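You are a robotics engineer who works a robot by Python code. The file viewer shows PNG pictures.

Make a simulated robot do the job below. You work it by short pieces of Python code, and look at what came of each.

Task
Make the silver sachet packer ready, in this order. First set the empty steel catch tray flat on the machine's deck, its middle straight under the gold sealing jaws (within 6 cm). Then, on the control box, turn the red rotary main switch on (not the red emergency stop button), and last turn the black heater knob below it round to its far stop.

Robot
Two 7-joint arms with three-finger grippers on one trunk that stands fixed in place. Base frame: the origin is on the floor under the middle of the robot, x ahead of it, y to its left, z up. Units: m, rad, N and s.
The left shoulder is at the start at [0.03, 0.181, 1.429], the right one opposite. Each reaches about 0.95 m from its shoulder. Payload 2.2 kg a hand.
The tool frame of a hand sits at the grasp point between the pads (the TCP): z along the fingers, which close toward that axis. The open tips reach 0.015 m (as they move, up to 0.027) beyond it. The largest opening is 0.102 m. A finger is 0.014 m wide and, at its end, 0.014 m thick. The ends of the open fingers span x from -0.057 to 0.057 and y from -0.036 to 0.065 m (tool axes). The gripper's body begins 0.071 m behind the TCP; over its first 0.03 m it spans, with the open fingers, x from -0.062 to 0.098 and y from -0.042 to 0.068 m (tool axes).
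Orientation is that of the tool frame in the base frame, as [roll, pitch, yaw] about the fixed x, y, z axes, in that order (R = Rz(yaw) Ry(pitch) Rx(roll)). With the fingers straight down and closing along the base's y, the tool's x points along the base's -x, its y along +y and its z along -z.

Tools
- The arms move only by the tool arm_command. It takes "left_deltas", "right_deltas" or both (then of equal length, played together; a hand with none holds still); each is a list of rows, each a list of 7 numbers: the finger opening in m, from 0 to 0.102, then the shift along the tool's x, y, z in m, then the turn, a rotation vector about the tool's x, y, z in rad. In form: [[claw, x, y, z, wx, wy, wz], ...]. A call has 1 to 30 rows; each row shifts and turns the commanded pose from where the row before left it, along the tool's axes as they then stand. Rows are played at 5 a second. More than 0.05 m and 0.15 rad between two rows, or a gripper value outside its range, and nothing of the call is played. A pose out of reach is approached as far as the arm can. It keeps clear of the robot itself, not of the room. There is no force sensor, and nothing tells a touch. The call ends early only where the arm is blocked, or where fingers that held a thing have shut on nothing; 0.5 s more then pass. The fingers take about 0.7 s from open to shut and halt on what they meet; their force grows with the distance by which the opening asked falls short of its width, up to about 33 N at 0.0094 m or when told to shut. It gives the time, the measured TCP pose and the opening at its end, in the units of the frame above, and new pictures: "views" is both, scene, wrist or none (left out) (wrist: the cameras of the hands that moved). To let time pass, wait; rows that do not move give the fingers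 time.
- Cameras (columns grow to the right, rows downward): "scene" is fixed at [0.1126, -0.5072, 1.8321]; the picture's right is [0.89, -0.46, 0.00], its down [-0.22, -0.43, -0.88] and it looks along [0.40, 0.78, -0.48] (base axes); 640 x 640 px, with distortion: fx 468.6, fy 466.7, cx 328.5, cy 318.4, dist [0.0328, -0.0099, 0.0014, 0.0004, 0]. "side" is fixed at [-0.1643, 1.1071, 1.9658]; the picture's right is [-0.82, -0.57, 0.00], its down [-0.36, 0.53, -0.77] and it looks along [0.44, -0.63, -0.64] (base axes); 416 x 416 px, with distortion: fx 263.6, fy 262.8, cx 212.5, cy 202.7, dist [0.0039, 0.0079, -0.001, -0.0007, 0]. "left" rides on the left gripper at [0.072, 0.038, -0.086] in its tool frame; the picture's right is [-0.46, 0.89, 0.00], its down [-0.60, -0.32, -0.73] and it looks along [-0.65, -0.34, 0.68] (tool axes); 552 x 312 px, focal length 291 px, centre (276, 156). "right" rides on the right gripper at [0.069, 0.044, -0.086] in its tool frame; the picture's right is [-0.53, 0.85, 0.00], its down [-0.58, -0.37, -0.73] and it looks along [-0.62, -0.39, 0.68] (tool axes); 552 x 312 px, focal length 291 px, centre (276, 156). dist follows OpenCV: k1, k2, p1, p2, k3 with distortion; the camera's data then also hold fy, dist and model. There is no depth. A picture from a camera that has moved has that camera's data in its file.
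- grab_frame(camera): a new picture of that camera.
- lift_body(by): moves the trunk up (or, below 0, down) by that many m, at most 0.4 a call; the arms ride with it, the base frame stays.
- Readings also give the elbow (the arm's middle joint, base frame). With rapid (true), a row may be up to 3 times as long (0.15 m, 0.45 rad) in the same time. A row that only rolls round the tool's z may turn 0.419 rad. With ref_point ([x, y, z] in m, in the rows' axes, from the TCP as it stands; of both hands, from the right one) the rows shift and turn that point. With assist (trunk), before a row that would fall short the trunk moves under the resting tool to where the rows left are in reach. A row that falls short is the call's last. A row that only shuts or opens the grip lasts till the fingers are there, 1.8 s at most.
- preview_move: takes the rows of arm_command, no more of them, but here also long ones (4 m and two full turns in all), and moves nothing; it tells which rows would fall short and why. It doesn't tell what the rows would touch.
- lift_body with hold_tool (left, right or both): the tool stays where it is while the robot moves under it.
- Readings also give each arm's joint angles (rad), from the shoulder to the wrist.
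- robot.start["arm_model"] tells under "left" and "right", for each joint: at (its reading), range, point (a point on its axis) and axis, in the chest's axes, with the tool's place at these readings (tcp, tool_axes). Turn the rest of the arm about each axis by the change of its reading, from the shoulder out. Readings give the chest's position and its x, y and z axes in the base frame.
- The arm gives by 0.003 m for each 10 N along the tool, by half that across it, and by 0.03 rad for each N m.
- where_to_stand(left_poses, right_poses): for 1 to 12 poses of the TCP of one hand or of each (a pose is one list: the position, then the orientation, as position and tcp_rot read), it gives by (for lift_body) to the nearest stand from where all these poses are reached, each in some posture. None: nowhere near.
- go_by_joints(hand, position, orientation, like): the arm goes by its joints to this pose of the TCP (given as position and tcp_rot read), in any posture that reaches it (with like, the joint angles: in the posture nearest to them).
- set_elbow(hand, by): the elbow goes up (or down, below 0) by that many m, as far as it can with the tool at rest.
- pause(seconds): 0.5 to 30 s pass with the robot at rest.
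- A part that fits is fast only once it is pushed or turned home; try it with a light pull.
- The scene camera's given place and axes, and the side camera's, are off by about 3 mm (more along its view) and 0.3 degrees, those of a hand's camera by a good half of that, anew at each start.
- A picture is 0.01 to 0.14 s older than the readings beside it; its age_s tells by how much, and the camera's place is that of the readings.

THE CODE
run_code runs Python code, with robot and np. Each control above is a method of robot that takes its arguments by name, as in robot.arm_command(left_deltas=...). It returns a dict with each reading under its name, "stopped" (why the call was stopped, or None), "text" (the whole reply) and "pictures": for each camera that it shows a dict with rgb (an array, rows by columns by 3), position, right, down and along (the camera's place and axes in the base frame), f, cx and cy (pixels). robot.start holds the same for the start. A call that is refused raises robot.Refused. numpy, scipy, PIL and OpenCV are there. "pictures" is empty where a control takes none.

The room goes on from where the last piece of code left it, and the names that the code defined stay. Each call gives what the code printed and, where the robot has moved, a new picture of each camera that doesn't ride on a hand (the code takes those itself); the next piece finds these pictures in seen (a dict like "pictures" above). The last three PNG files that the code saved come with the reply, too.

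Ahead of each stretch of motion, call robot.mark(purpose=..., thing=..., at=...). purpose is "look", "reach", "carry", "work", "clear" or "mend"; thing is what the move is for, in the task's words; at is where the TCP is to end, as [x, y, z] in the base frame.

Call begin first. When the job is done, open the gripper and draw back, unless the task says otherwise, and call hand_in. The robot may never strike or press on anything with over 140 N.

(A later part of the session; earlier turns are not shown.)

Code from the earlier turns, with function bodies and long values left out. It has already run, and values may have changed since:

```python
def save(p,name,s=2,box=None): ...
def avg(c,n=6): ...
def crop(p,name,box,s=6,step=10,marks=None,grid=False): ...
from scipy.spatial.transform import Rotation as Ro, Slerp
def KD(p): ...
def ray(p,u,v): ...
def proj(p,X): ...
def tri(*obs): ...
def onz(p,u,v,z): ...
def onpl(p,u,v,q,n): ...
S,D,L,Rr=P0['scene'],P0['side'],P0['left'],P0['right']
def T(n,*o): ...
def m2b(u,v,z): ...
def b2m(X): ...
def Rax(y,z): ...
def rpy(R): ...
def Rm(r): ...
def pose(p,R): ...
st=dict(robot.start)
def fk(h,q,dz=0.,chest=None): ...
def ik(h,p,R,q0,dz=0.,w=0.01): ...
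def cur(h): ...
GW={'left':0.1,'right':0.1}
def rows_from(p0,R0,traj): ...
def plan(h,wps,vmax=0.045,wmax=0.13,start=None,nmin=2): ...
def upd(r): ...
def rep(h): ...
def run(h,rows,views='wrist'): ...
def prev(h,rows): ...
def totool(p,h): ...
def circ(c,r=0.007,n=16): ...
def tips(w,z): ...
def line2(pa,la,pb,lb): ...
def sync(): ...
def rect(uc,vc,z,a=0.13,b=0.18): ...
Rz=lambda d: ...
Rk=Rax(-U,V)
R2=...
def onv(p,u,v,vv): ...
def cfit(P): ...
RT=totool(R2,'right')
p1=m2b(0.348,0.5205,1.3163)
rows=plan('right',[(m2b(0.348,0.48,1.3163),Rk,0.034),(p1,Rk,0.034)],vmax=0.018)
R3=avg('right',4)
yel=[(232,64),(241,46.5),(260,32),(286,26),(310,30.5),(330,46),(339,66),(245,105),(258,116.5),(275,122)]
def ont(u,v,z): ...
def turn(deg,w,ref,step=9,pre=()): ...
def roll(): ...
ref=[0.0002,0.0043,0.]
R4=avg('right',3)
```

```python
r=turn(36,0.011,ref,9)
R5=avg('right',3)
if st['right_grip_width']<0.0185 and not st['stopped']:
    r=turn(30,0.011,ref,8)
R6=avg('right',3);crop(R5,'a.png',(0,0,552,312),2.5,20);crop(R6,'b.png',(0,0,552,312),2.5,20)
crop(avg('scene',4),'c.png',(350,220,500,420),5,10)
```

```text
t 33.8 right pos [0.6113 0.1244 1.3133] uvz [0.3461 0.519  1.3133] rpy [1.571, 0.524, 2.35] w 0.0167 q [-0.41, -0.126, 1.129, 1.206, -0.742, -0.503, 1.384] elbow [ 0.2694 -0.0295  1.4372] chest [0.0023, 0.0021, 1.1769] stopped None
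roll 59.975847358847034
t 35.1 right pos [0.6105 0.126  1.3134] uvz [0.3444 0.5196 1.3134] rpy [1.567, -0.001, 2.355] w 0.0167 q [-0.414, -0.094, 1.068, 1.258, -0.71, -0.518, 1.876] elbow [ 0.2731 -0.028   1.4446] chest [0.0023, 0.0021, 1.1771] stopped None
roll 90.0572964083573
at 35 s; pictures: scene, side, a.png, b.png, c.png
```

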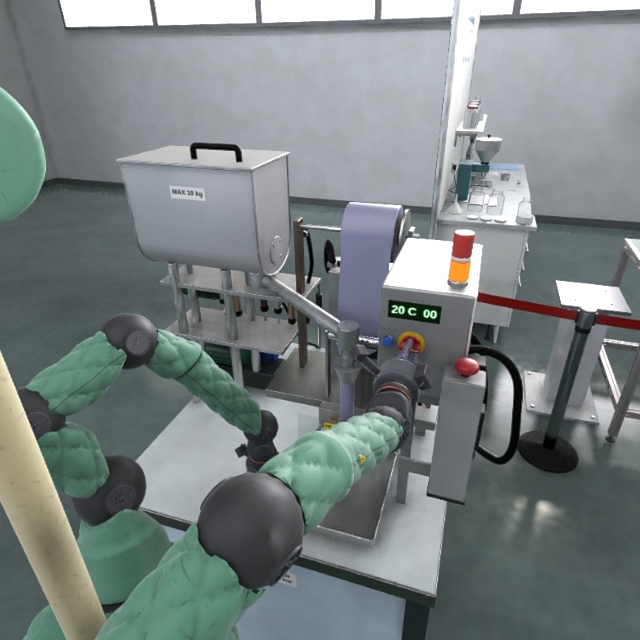

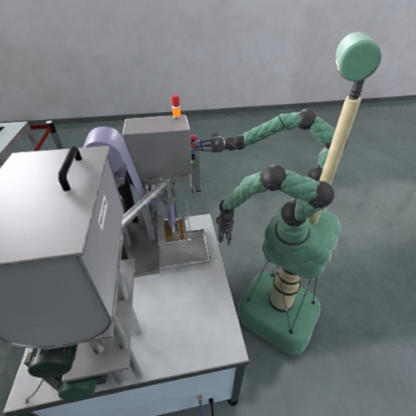

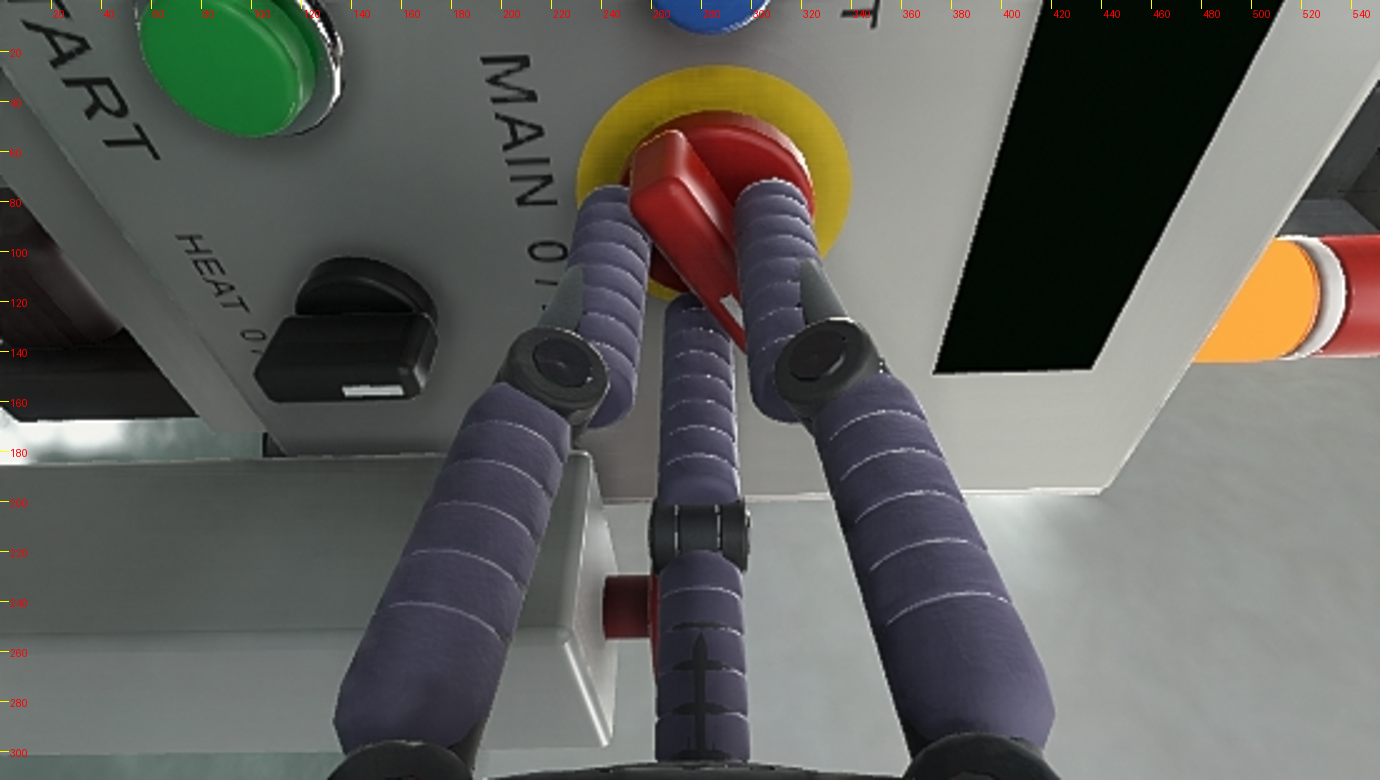

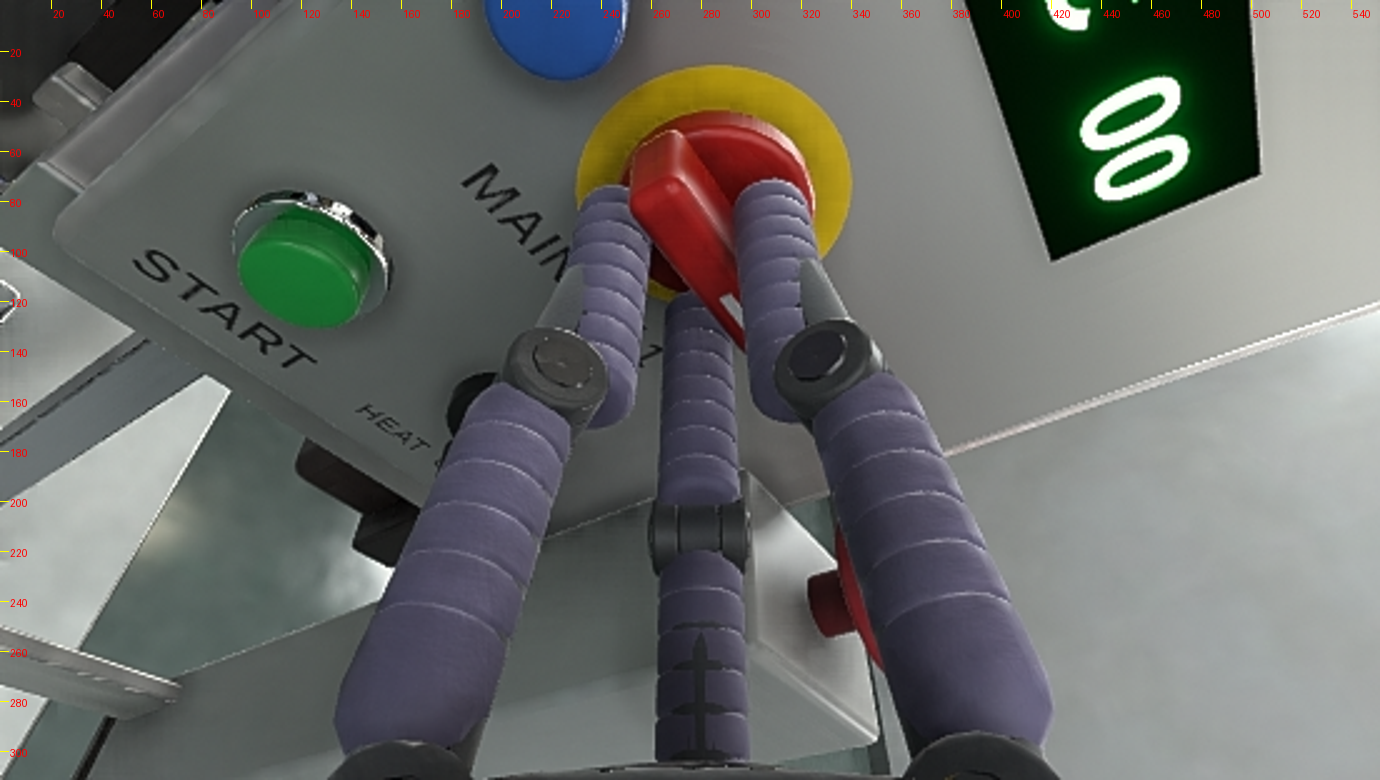

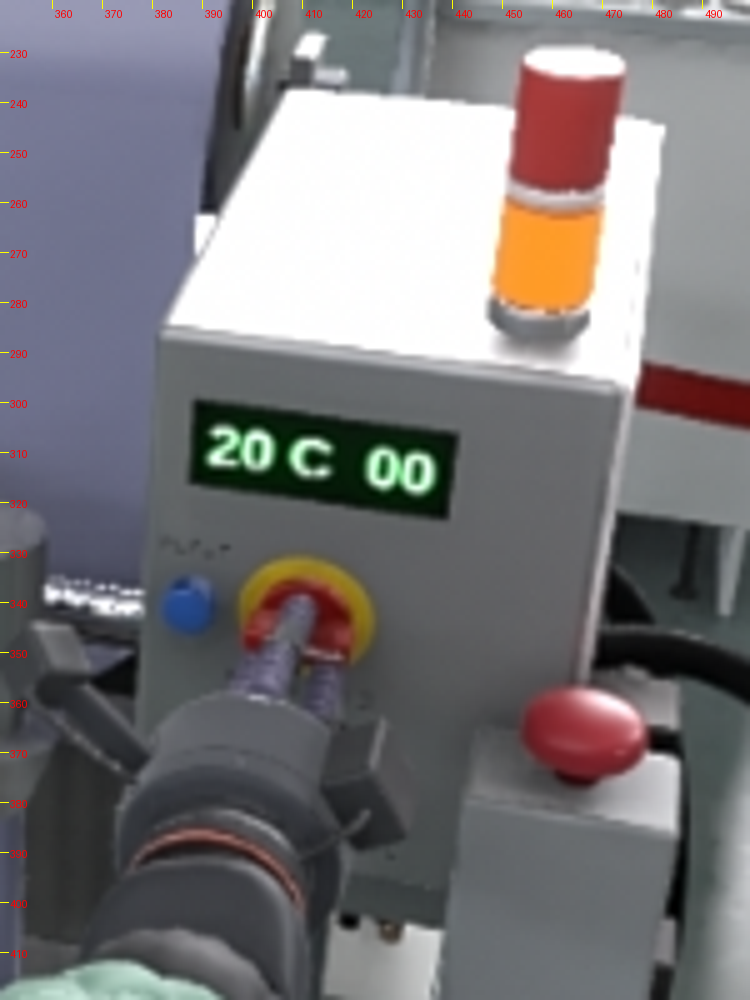

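```python
r=turn(4,0.011,ref,4)
R7=avg('right',3)
im=np.hstack([R6['rgb'][20:160,220:350],R7['rgb'][20:160,220:350]]);save({'rgb':im},'a.png',5)
crop(R4,'b.png',(20,0,160,110),9,10);crop(R5,'c.png',(85,90,195,175),11,10)
```

```text
t 36.0 right pos [0.6103 0.1262 1.3131] uvz [0.3441 0.5196 1.3131] rpy [1.569, -0.039, 2.356] w 0.0171 q [-0.414, -0.093, 1.063, 1.267, -0.709, -0.524, 1.911] elbow [ 0.2738 -0.0258  1.444 ] chest [0.0026, 0.0023, 1.1771] stopped None
roll 92.23455055856915
at 36 s; pictures: scene, side, a.png, b.png, c.png
```

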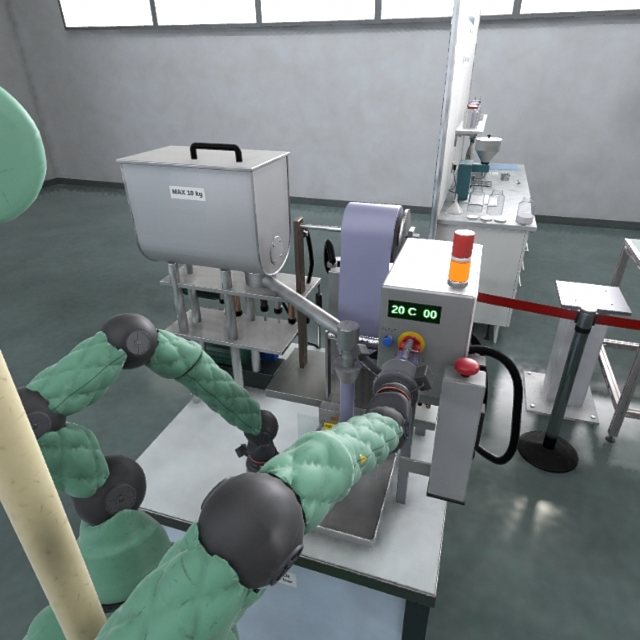

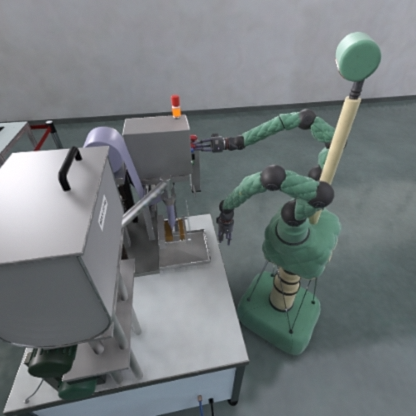

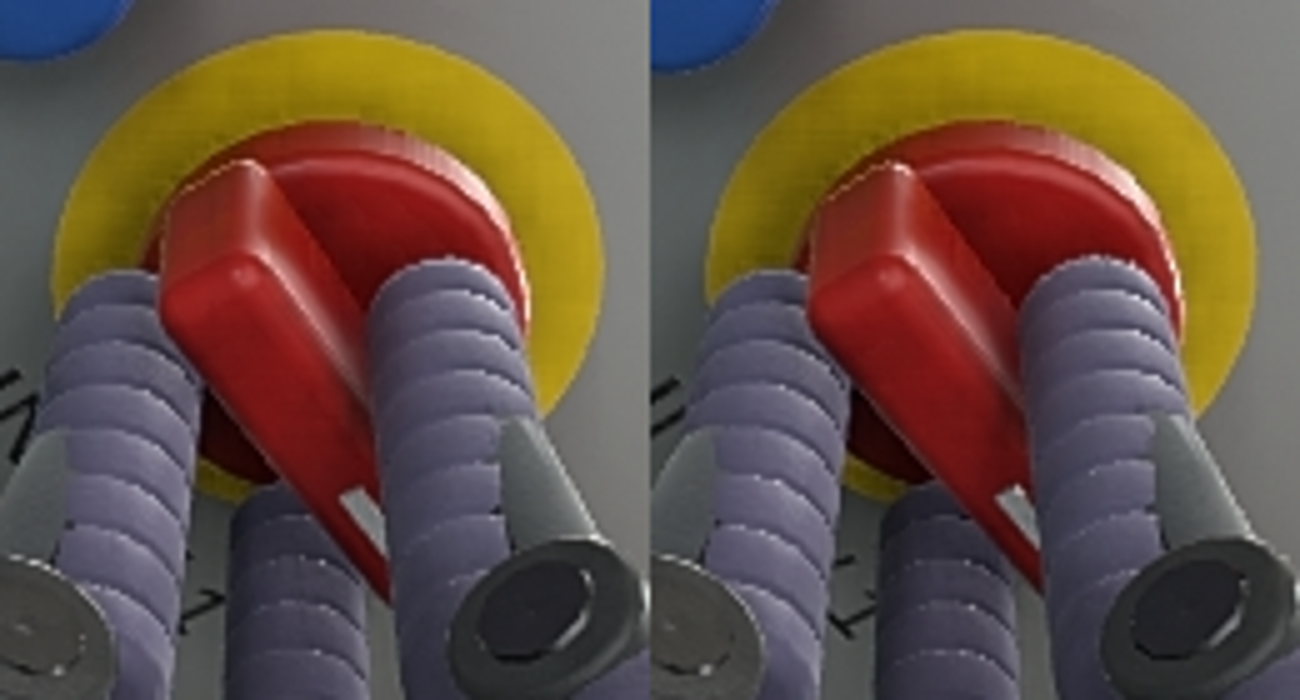

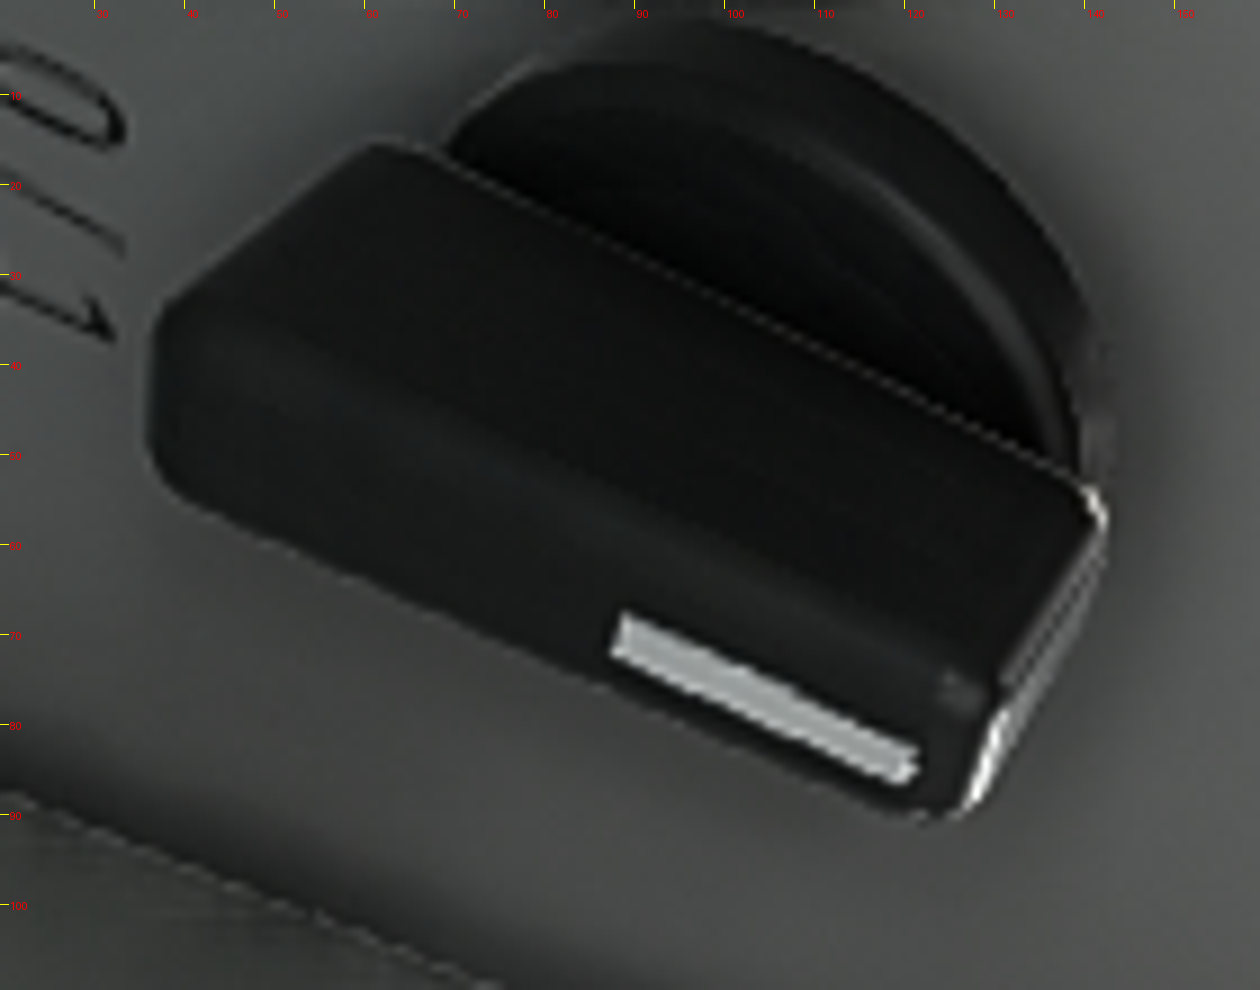

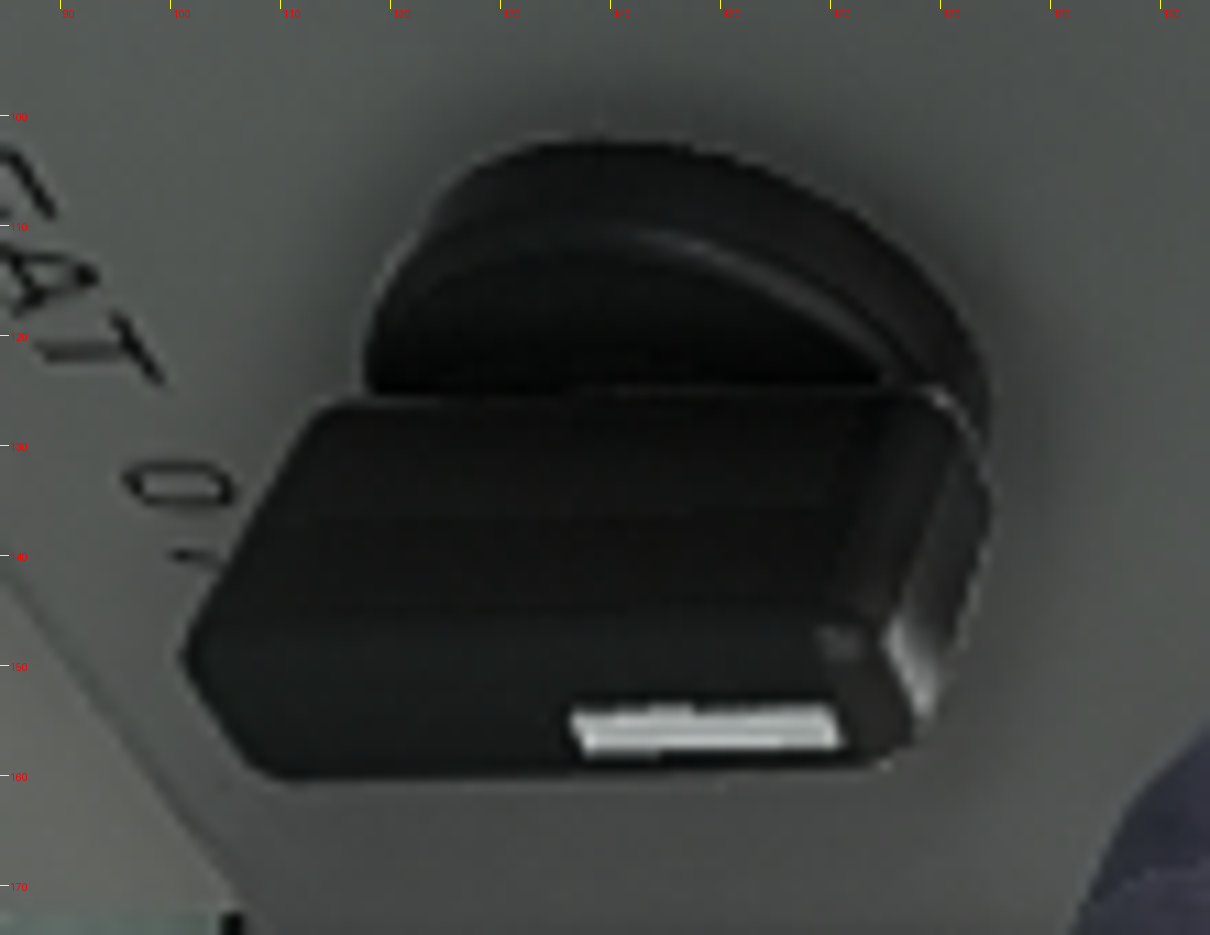

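```python
for n,o in dict(wb=[(R4,88,70),(R5,137,156.2)],wt=[(R4,121,84.8),(R5,160.5,155.5)],ebox=[(R4,105,274.5),(R5,245,298)],ebox2=[(R4,136,226),(R5,228,250)]).items():
    X,e=tri(*o);print(n,b2m(X),e)
for vv in (0.530,0.532):
    print(vv,[onv(R4,u,v,vv) for u,v in [(88,70),(121,84.8)]],[onv(R5,u,v,vv) for u,v in [(137,156.2),(160.5,155.5)]])
print('disc',cfit([onv(R5,u,v,0.5585) for u,v in[(126,106.5),(133,102.7),(142,102.3),(153,104.5),(163,110),(171,118),(174.5,126)]]+[onv(R4,u,v,0.5585) for u,v in[(92,2),(101,2.3),(115,8),(128,17.5),(137,28)]]))
def boxpts(u,z,hw,hl,v0,v1): return np.array([m2b(u+a*hw,v,z+b*hl) for a in(-1,1) for b in(-1,1) for v in(v0,v1)])
B=boxpts(0.3695,1.2355,0.005,0.0155,0.5315,0.551)
crop(R4,'b.png',(20,0,160,110),9,10,marks=proj(R4,B));crop(R5,'c.png',(85,90,195,175),11,10,marks=proj(R5,B))
```

```text
wb [0.3657 0.5291 1.2435] [0.0003 0.0003]
wt [0.3659 0.5293 1.255 ] [0.0003 0.0003]
ebox [0.4999 0.504  1.2824] [0.0004 0.0004]
ebox2 [0.4191 0.5034 1.2825] [0.0014 0.0014]
0.53 [array([0.367 , 0.53  , 1.2433]), array([0.3669, 0.53  , 1.255 ])] [array([0.3663, 0.53  , 1.2429]), array([0.3663, 0.53  , 1.2546])]
0.532 [array([0.3688, 0.532 , 1.2428]), array([0.3687, 0.532 , 1.2547])] [array([0.3684, 0.532 , 1.2414]), array([0.3684, 0.532 , 1.2534])]
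disc (array([0.3686, 1.2398]), np.float64(0.01361331716359216))
at 36 s; pictures: b.png, c.png
```

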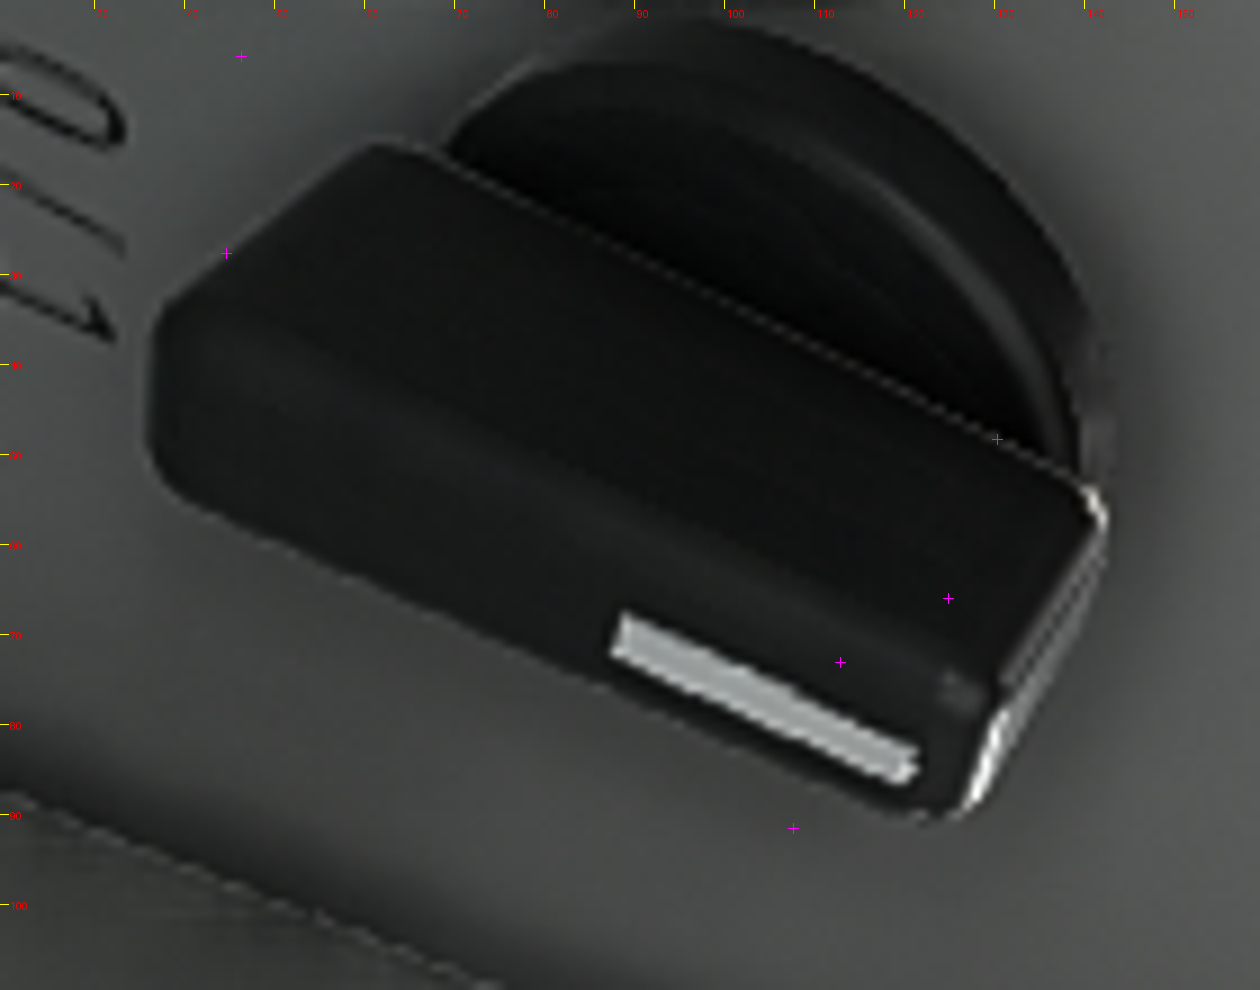

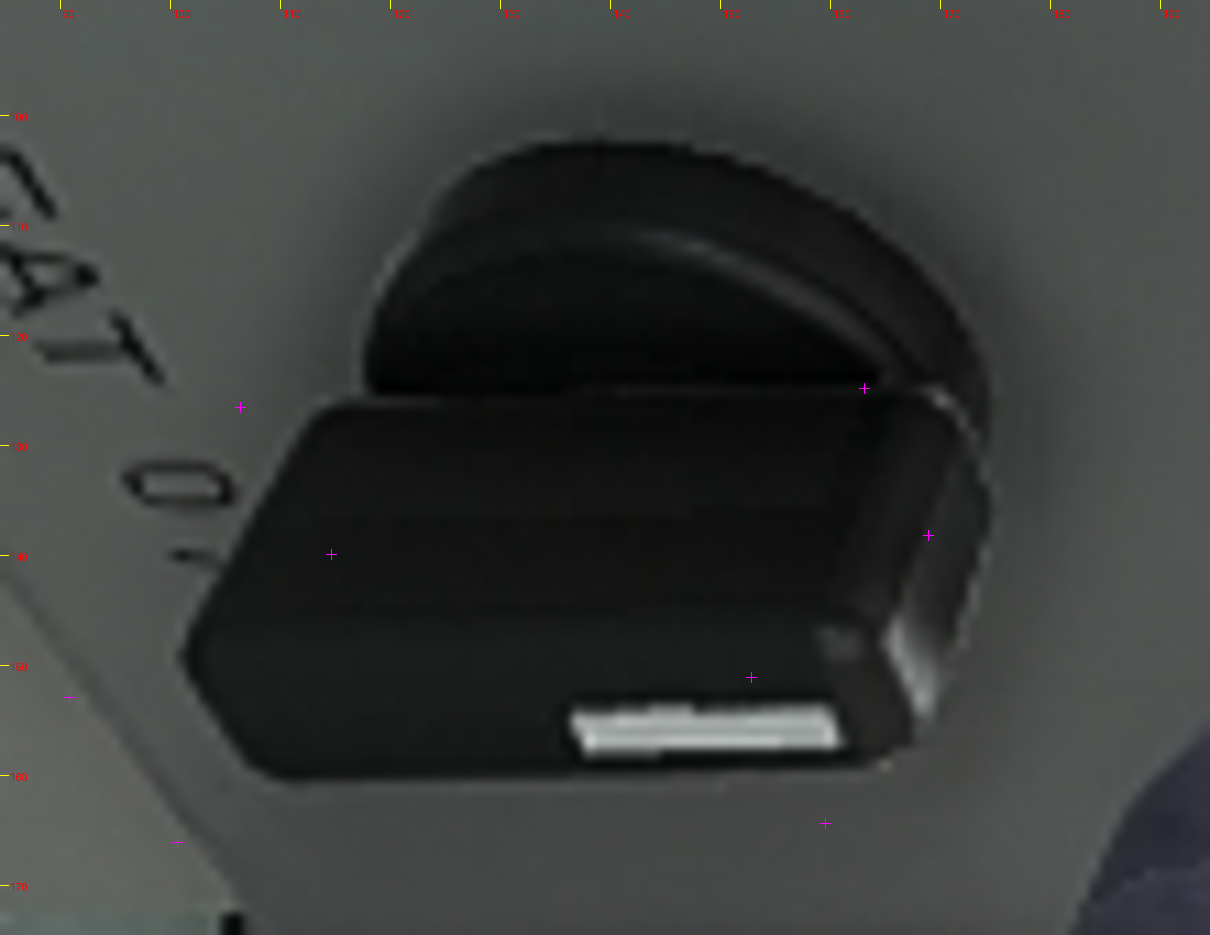

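```python
def Rroll(d): return Rk@Rz(d)
robot.mark(purpose='clear',thing='red rotary main switch',at=[float(x) for x in m2b(0.344,0.495,1.313)])
r=robot.arm_command(right_deltas=[[0.032,0,0,0,0,0,float(np.radians(-3))],[0.032,0,0,0,0,0,0]],ref_point=ref);upd(r);GW['right']=0.032;rep('right');print(roll())
robot.mark(purpose='reach',thing='black heater knob',at=[float(x) for x in m2b(0.3728,0.52,1.24)])
p,R=cur('right');pm=b2m(p)
rows=plan('right',[(m2b(pm[0],0.494,pm[2]),R,0.032),(m2b(0.359,0.484,1.277),Rroll(45),0.032),(m2b(0.3728,0.495,1.2398),Rk,0.032)],vmax=0.012,wmax=0.135)
print(len(rows));t=robot.preview_move(right_deltas=rows)['text'];print(t)
if 'every row' in t and st['right_grip_width']>0.028:
    r=run('right',rows,None);print(roll())
    R8=avg('right',4)
    B=boxpts(0.3685,1.2398,0.005,0.0155,0.5315,0.551)
    crop(R8,'a.png',(0,0,552,312),2.5,20)
    q=dict(R8);q['rgb']=255*(R8['rgb']/255)**0.55
    crop(q,'b.png',(220,10,350,130),8,10,marks=proj(R8,B))
    crop(avg('scene',4),'c.png',(350,280,500,440),6,10)
```

```text
t 37.0 right pos [0.6112 0.1258 1.312 ] uvz [0.345  0.5199 1.312 ] rpy [1.572, -0.018, 2.357] w 0.0299 q [-0.412, -0.093, 1.061, 1.267, -0.717, -0.518, 1.895] elbow [ 0.2738 -0.0258  1.444 ] chest [0.0027, 0.0022, 1.1771] stopped None
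91.0313277483789
15
every row is in reach
t 40.5 right pos [0.6117 0.0875 1.2401] uvz [0.3724 0.4931 1.2401] rpy [1.683, 1.567, 2.473] w 0.0299 q [-0.284, -0.241, 1.447, 1.051, -0.888, -0.607, 0.417] elbow [ 0.2728 -0.0348  1.39  ] chest [0.0021, 0.0016, 1.1788] stopped None
0.21611854540216668
at 40 s; pictures: scene, side, a.png, b.png, c.png
```

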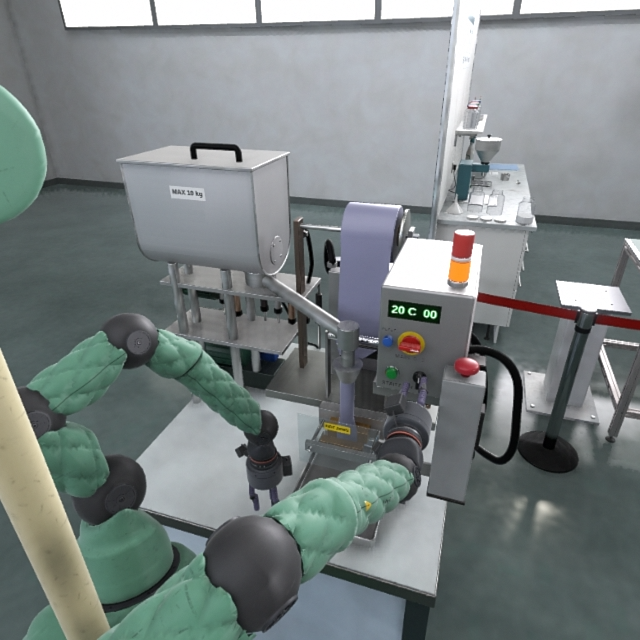

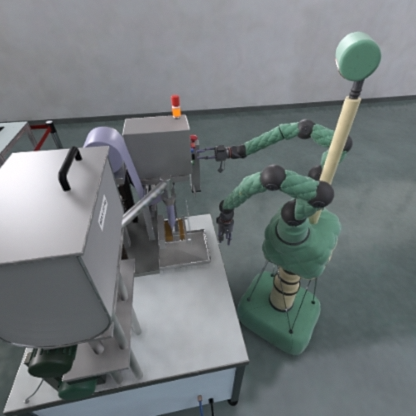

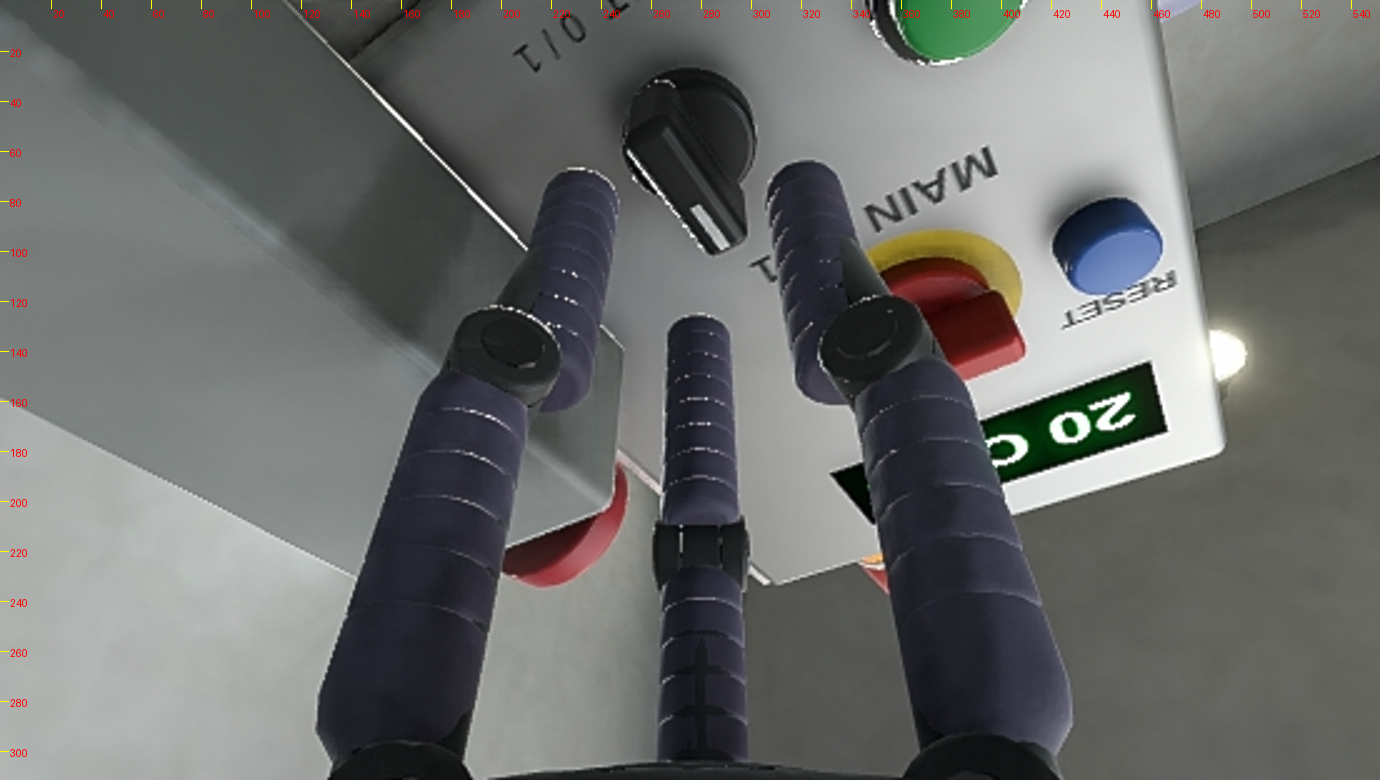

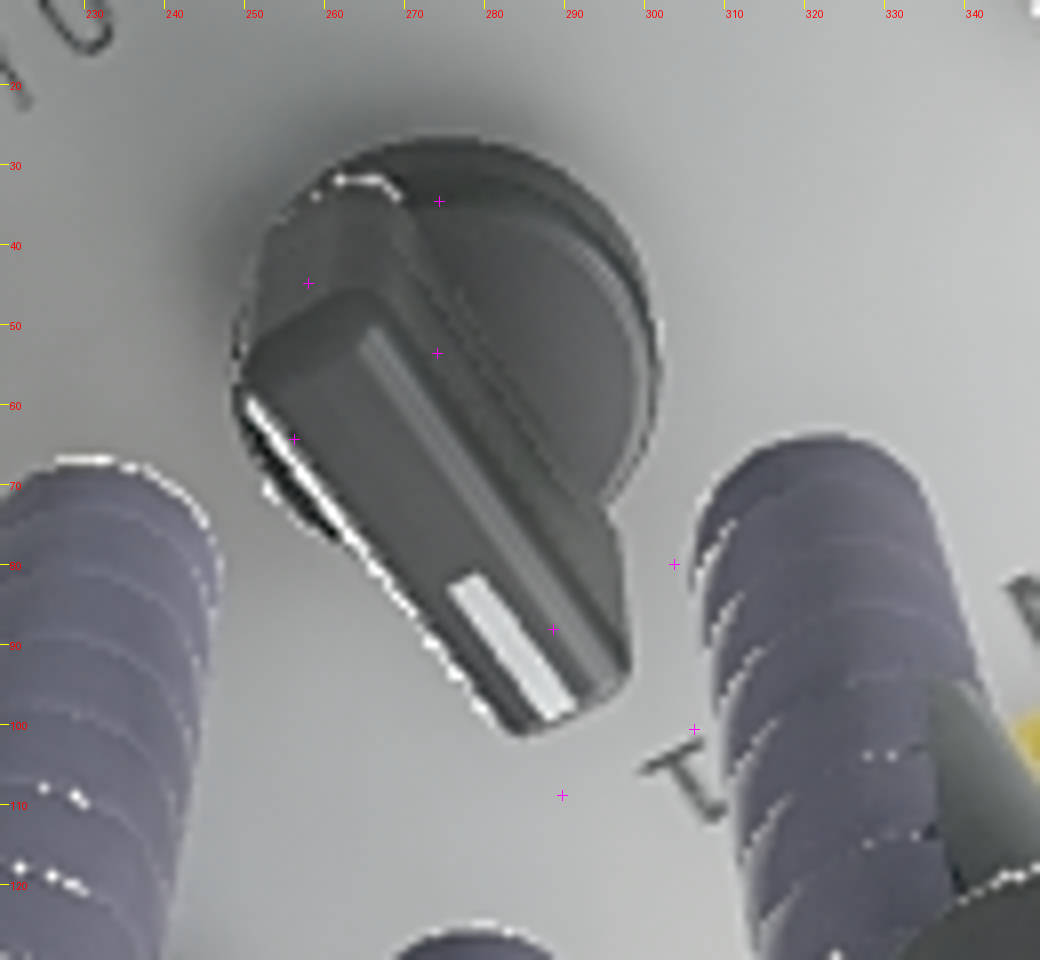

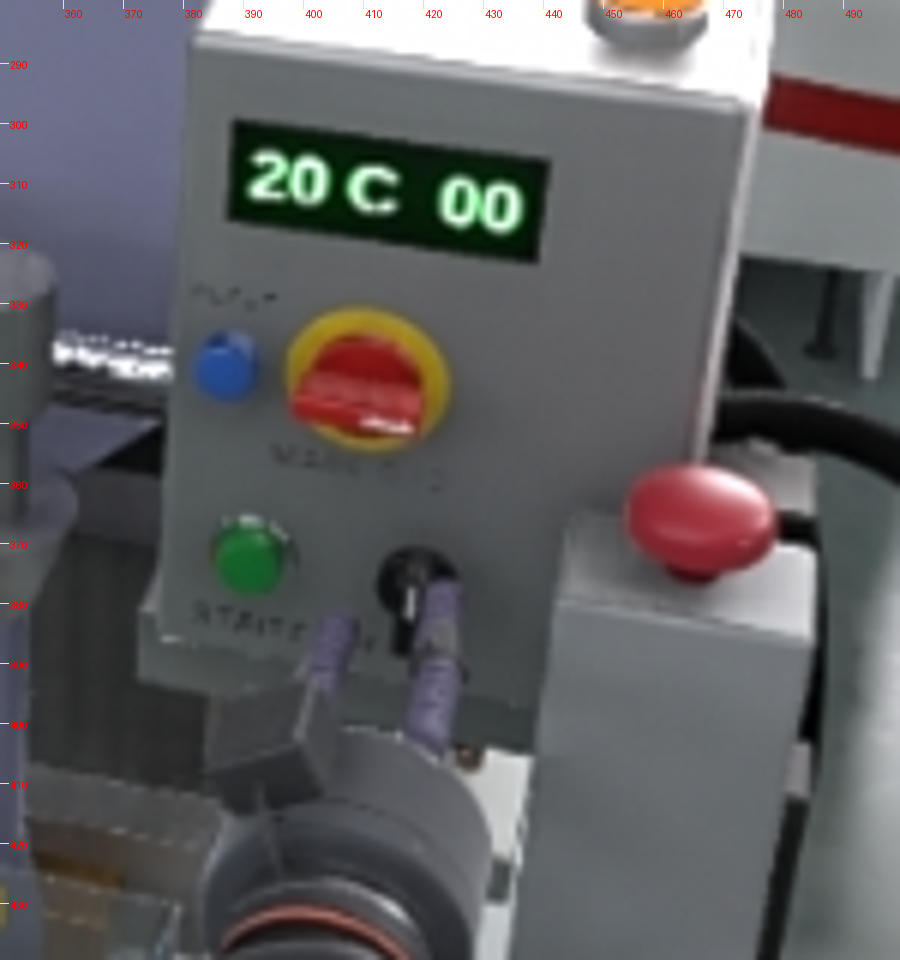

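```python
t0=np.array(robot.start['right_position']);R0_=Rm(robot.start['right_tcp_rot'])
RT=dict(Rr);RT['position']=R0_.T@(Rr['position']-t0)
for k in('right','down','along'):RT[k]=R0_.T@Rr[k]
print({k:RT[k] for k in('position','right','down','along')})
def tcp_of(p):
    Rc=np.array([p['right'],p['down'],p['along']]).T@np.array([RT['right'],RT['down'],RT['along']])
    return p['position']-Rc@RT['position'],Rc
for n,p in dict(R2=R2,R3=R3,R4=R4,R5=R5,R6=R6,R7=R7,R8=R8).items():
    t,Rc=tcp_of(p);print(n,b2m(t),np.degrees(Ro.from_matrix(Rk.T@Rc).as_rotvec()))
print('disp proj',proj(R8,[m2b(0.2937,0.5586,1.3715),m2b(0.2937,0.5586,1.4094),m2b(0.3975,0.5586,1.3715)]))
for n,o in dict(wb=[(R4,88,70),(R5,137,156.2),(R8,277.3,82)],wt=[(R4,121,84.8),(R5,160.5,155.5),(R8,289.7,98.7)],wb2=[(R5,137,156.2),(R8,277.3,82)],wt2=[(R5,160.5,155.5),(R8,289.7,98.7)]).items():
    X,e=tri(*o);print(n,b2m(X),e)
disc=[(248.5,52),(253,39),(263,29.5),(275,26.3),(287,29),(297,38.5),(302,52)]
for z in (0.036,0.038): print(z,[ont(u,v,z) for u,v in [(277.3,82),(289.7,98.7)]])
for z in (0.064,0.066): print(z,cfit([ont(u,v,z)[[0,2,1]] for u,v in disc]))
print('main in grip: yellow',[cfit([ont(u,v,z)[[0,2,1]] for u,v in [(230.5,74),(234,57),(246,41),(265,29.5),(286,25.8),(310,30.5),(330,46),(340,72),(335,92)]]) for z in (0.036,0.038)])
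crop(R8,'a.png',(190,10,370,170),6,10,marks=proj(RT,tips(0.0299,0.0265)))
crop(R8,'b.png',(320,70,500,220),6,10)
```

```text
{'position': array([ 0.0696,  0.0439, -0.086 ]), 'right': array([-0.5347,  0.845 , -0.0007]), 'down': array([-0.5775, -0.3659, -0.7298]), 'along': array([-0.617 , -0.3898,  0.6836])}
R2 [0.3483 0.4493 1.3165] [-0.0055 -0.1421 -0.1353]
R3 [0.3504 0.5176 1.3163] [ 0.3335 -0.1811  0.0118]
R4 [0.3494 0.5187 1.3155] [ 0.4014 -0.2504 24.192 ]
R5 [0.3464 0.518  1.3123] [ 0.4066 -0.391  59.8916]
R6 [0.3457 0.5187 1.3122] [ 0.2323 -0.3533 89.9463]
R7 [0.3461 0.5184 1.3115] [ 0.1582 -0.323  92.1667]
R8 [0.3721 0.4926 1.2394] [ 0.0473 -0.0398  0.1569]
disp proj [[461.6526 145.9901]
 [468.2868 173.6262]
 [332.397  190.937 ]]
wb [0.3716 0.5353 1.2403] [0.0015 0.0011 0.0006]
wt [0.3715 0.5352 1.2526] [0.0015 0.0011 0.0006]
wb2 [0.3713 0.5347 1.2394] [0. 0.]
wt2 [0.3713 0.5348 1.2517] [0. 0.]
0.036 [array([0.0033, 0.0028, 0.036 ]), array([-0.0083,  0.0029,  0.036 ])]
0.038 [array([0.0022, 0.0021, 0.038 ]), array([-0.0096,  0.0023,  0.038 ])]
0.064 (array([0.004, 0.002]), np.float64(0.014501771108070102))
0.066 (array([0.0031, 0.0015]), np.float64(0.01469512742160106))
main in grip: yellow [(array([0.0021, 0.0063]), np.float64(0.026015531365187642)), (array([0.001 , 0.0057]), np.float64(0.02644201376501809))]
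at 40 s; pictures: a.png, b.png
```

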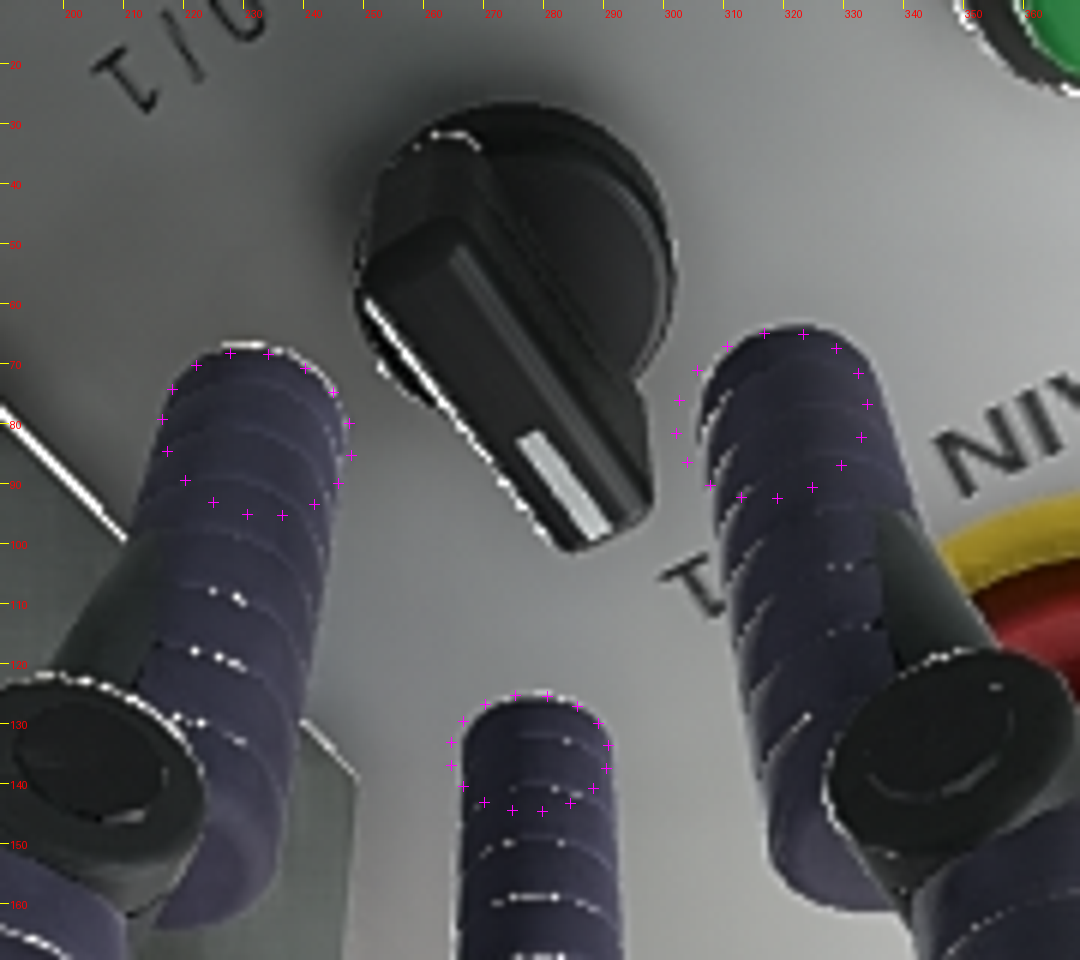

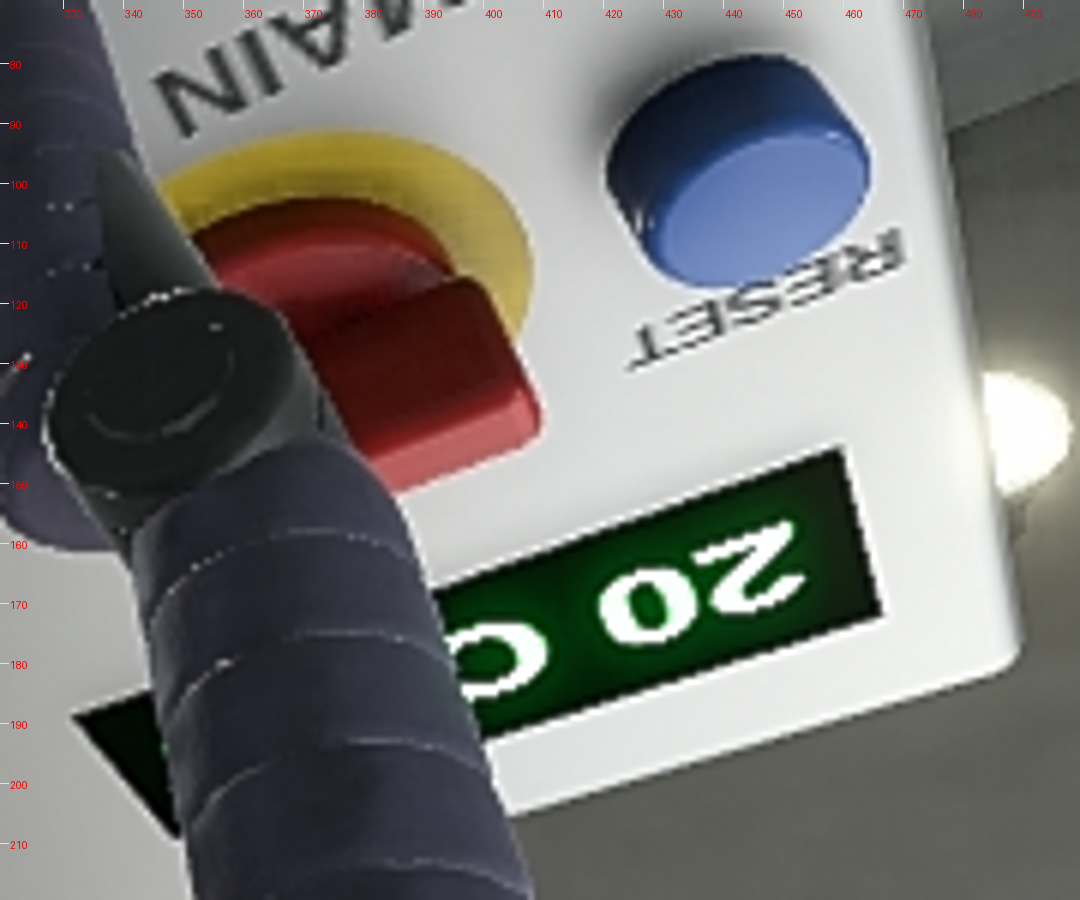

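```python
rows=[[0.032,0.0013,-0.0017,0.005,0,0,0],[0.032,0.0014,-0.0017,0.008,0,0,0],[0.032,0,0,0.009,0,0,0],[0.032,0,0,0.005,0,0,0]]
r=run('right',rows,None);print(roll())
R9=avg('right',4)
def bt(x,y,z0,z1,hl=0.0155,hw=0.005): return np.array([[x+a*hl,y+b*hw,z] for a in(-1,1) for b in(-1,1) for z in(z0,z1)])
def gam(p):
    q=dict(p);q['rgb']=255*(p['rgb']/255)**0.55;return q
crop(gam(R9),'b.png',(215,30,345,160),8,10,marks=proj(RT,np.r_[bt(0,0.005,0.0125,0.032),circ([0,0.005,0.0395],0.0147)]))
```

```text
t 41.8 right pos [0.6344 0.1046 1.237 ] uvz [0.3764 0.5212 1.237 ] rpy [1.934, 1.569, 2.725] w 0.0299 q [-0.3, -0.12, 1.41, 0.96, -0.876, -0.592, 0.415] elbow [ 0.277  -0.0095  1.3834] chest [0.0022, 0.0017, 1.1788] stopped None
0.09613027486142399
at 42 s; pictures: scene, side, b.png
```

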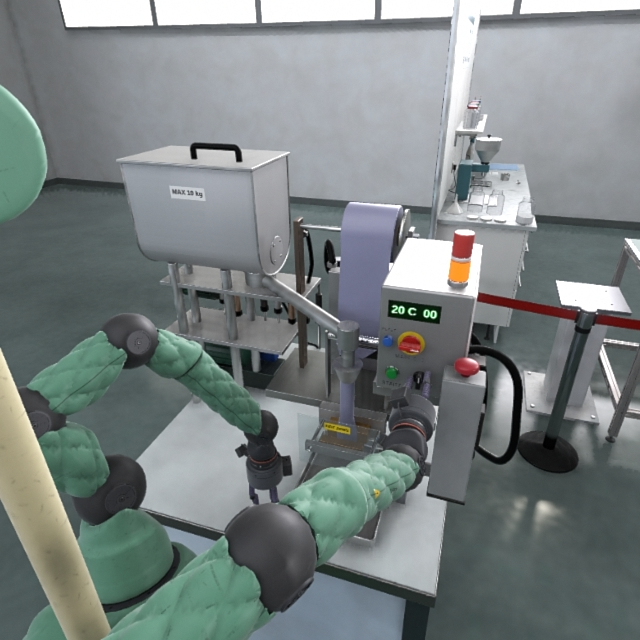

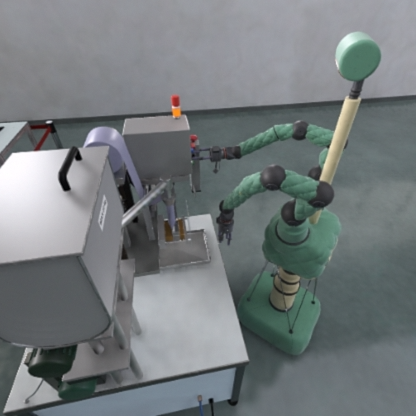

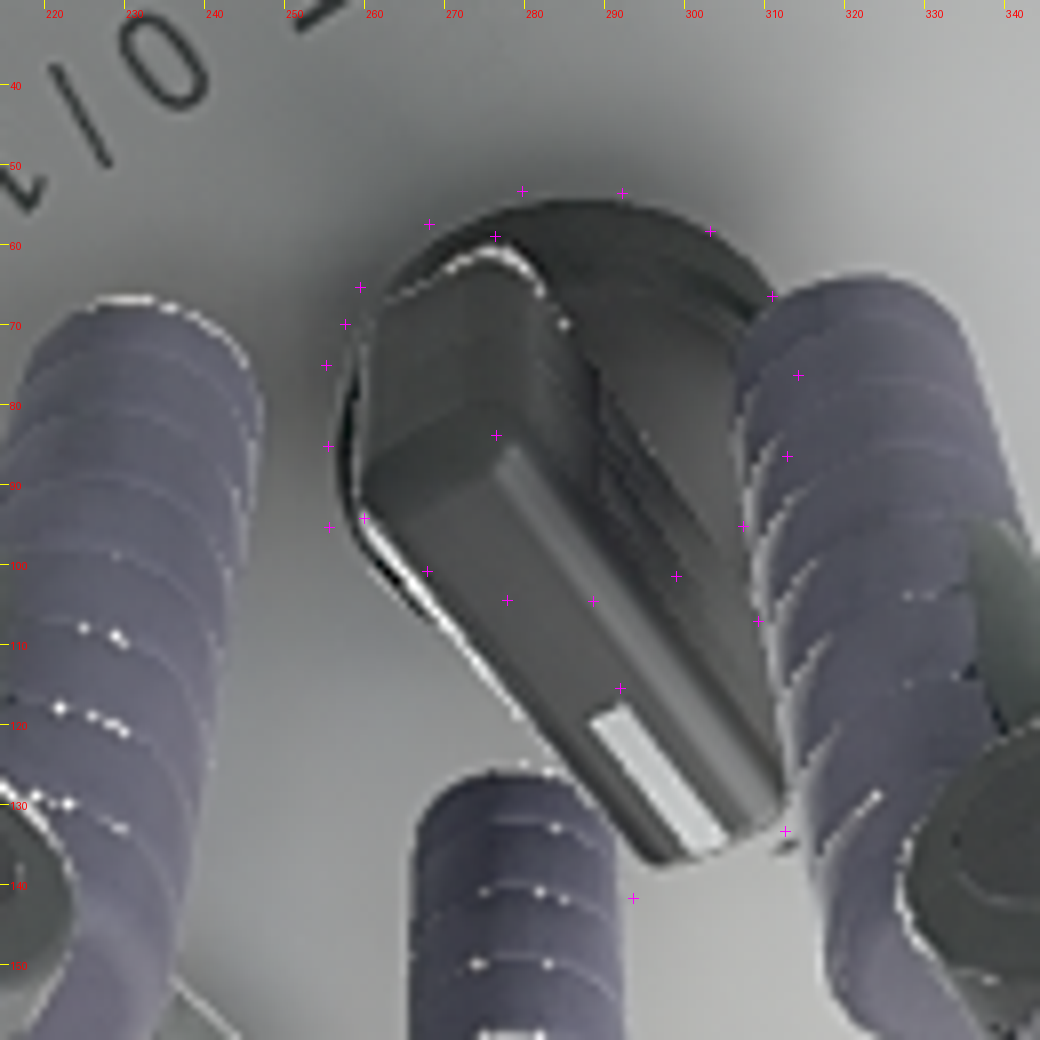

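```python
robot.mark(purpose='work',thing='black heater knob',at=[float(x) for x in m2b(0.372,0.521,1.233)])
ref2=[0.0,0.0042,0.]
tot=0;pics=[]
for i,d in enumerate((48,16,29)):
    r=turn(d,0.012,ref2,8,pre=[[0.012,0,0,0,0,0,0]] if i==0 else []);tot+=d
    pics.append(avg('right',3))
    print('cmd',tot,'lag',tot-roll())
    if tot-roll()>0.8 or st['stopped'] or st['right_grip_width']>0.0178: break
for i,p in enumerate(pics[-2:]): crop(gam(p),f'a{i}.png',(0,0,552,312),2.5,20)
crop(avg('scene',4),'c.png',(350,220,500,440),5,10)
```

```text
t 44.3 right pos [0.6328 0.1075 1.2327] uvz [0.3733 0.5222 1.2327] rpy [1.569, 0.728, 2.358] w 0.0167 q [-0.302, -0.035, 1.237, 1.122, -0.792, -0.646, 1.154] elbow [ 0.2911 -0.0031  1.4052] chest [0.0022, 0.002, 1.1788] stopped None
roll 48.28863210609761
cmd 48 lag -0.2886321060976087
t 45.2 right pos [0.6325 0.1073 1.2332] uvz [0.3732 0.5218 1.2332] rpy [1.568, 0.481, 2.363] w 0.0173 q [-0.302, -0.009, 1.189, 1.164, -0.777, -0.661, 1.381] elbow [0.2913 0.0027 1.4091] chest [0.0018, 0.0021, 1.1788] stopped None
roll 62.44060093688653
cmd 64 lag 1.5593990631134673
at 45 s; pictures: scene, side, a0.png, a1.png, c.png
```

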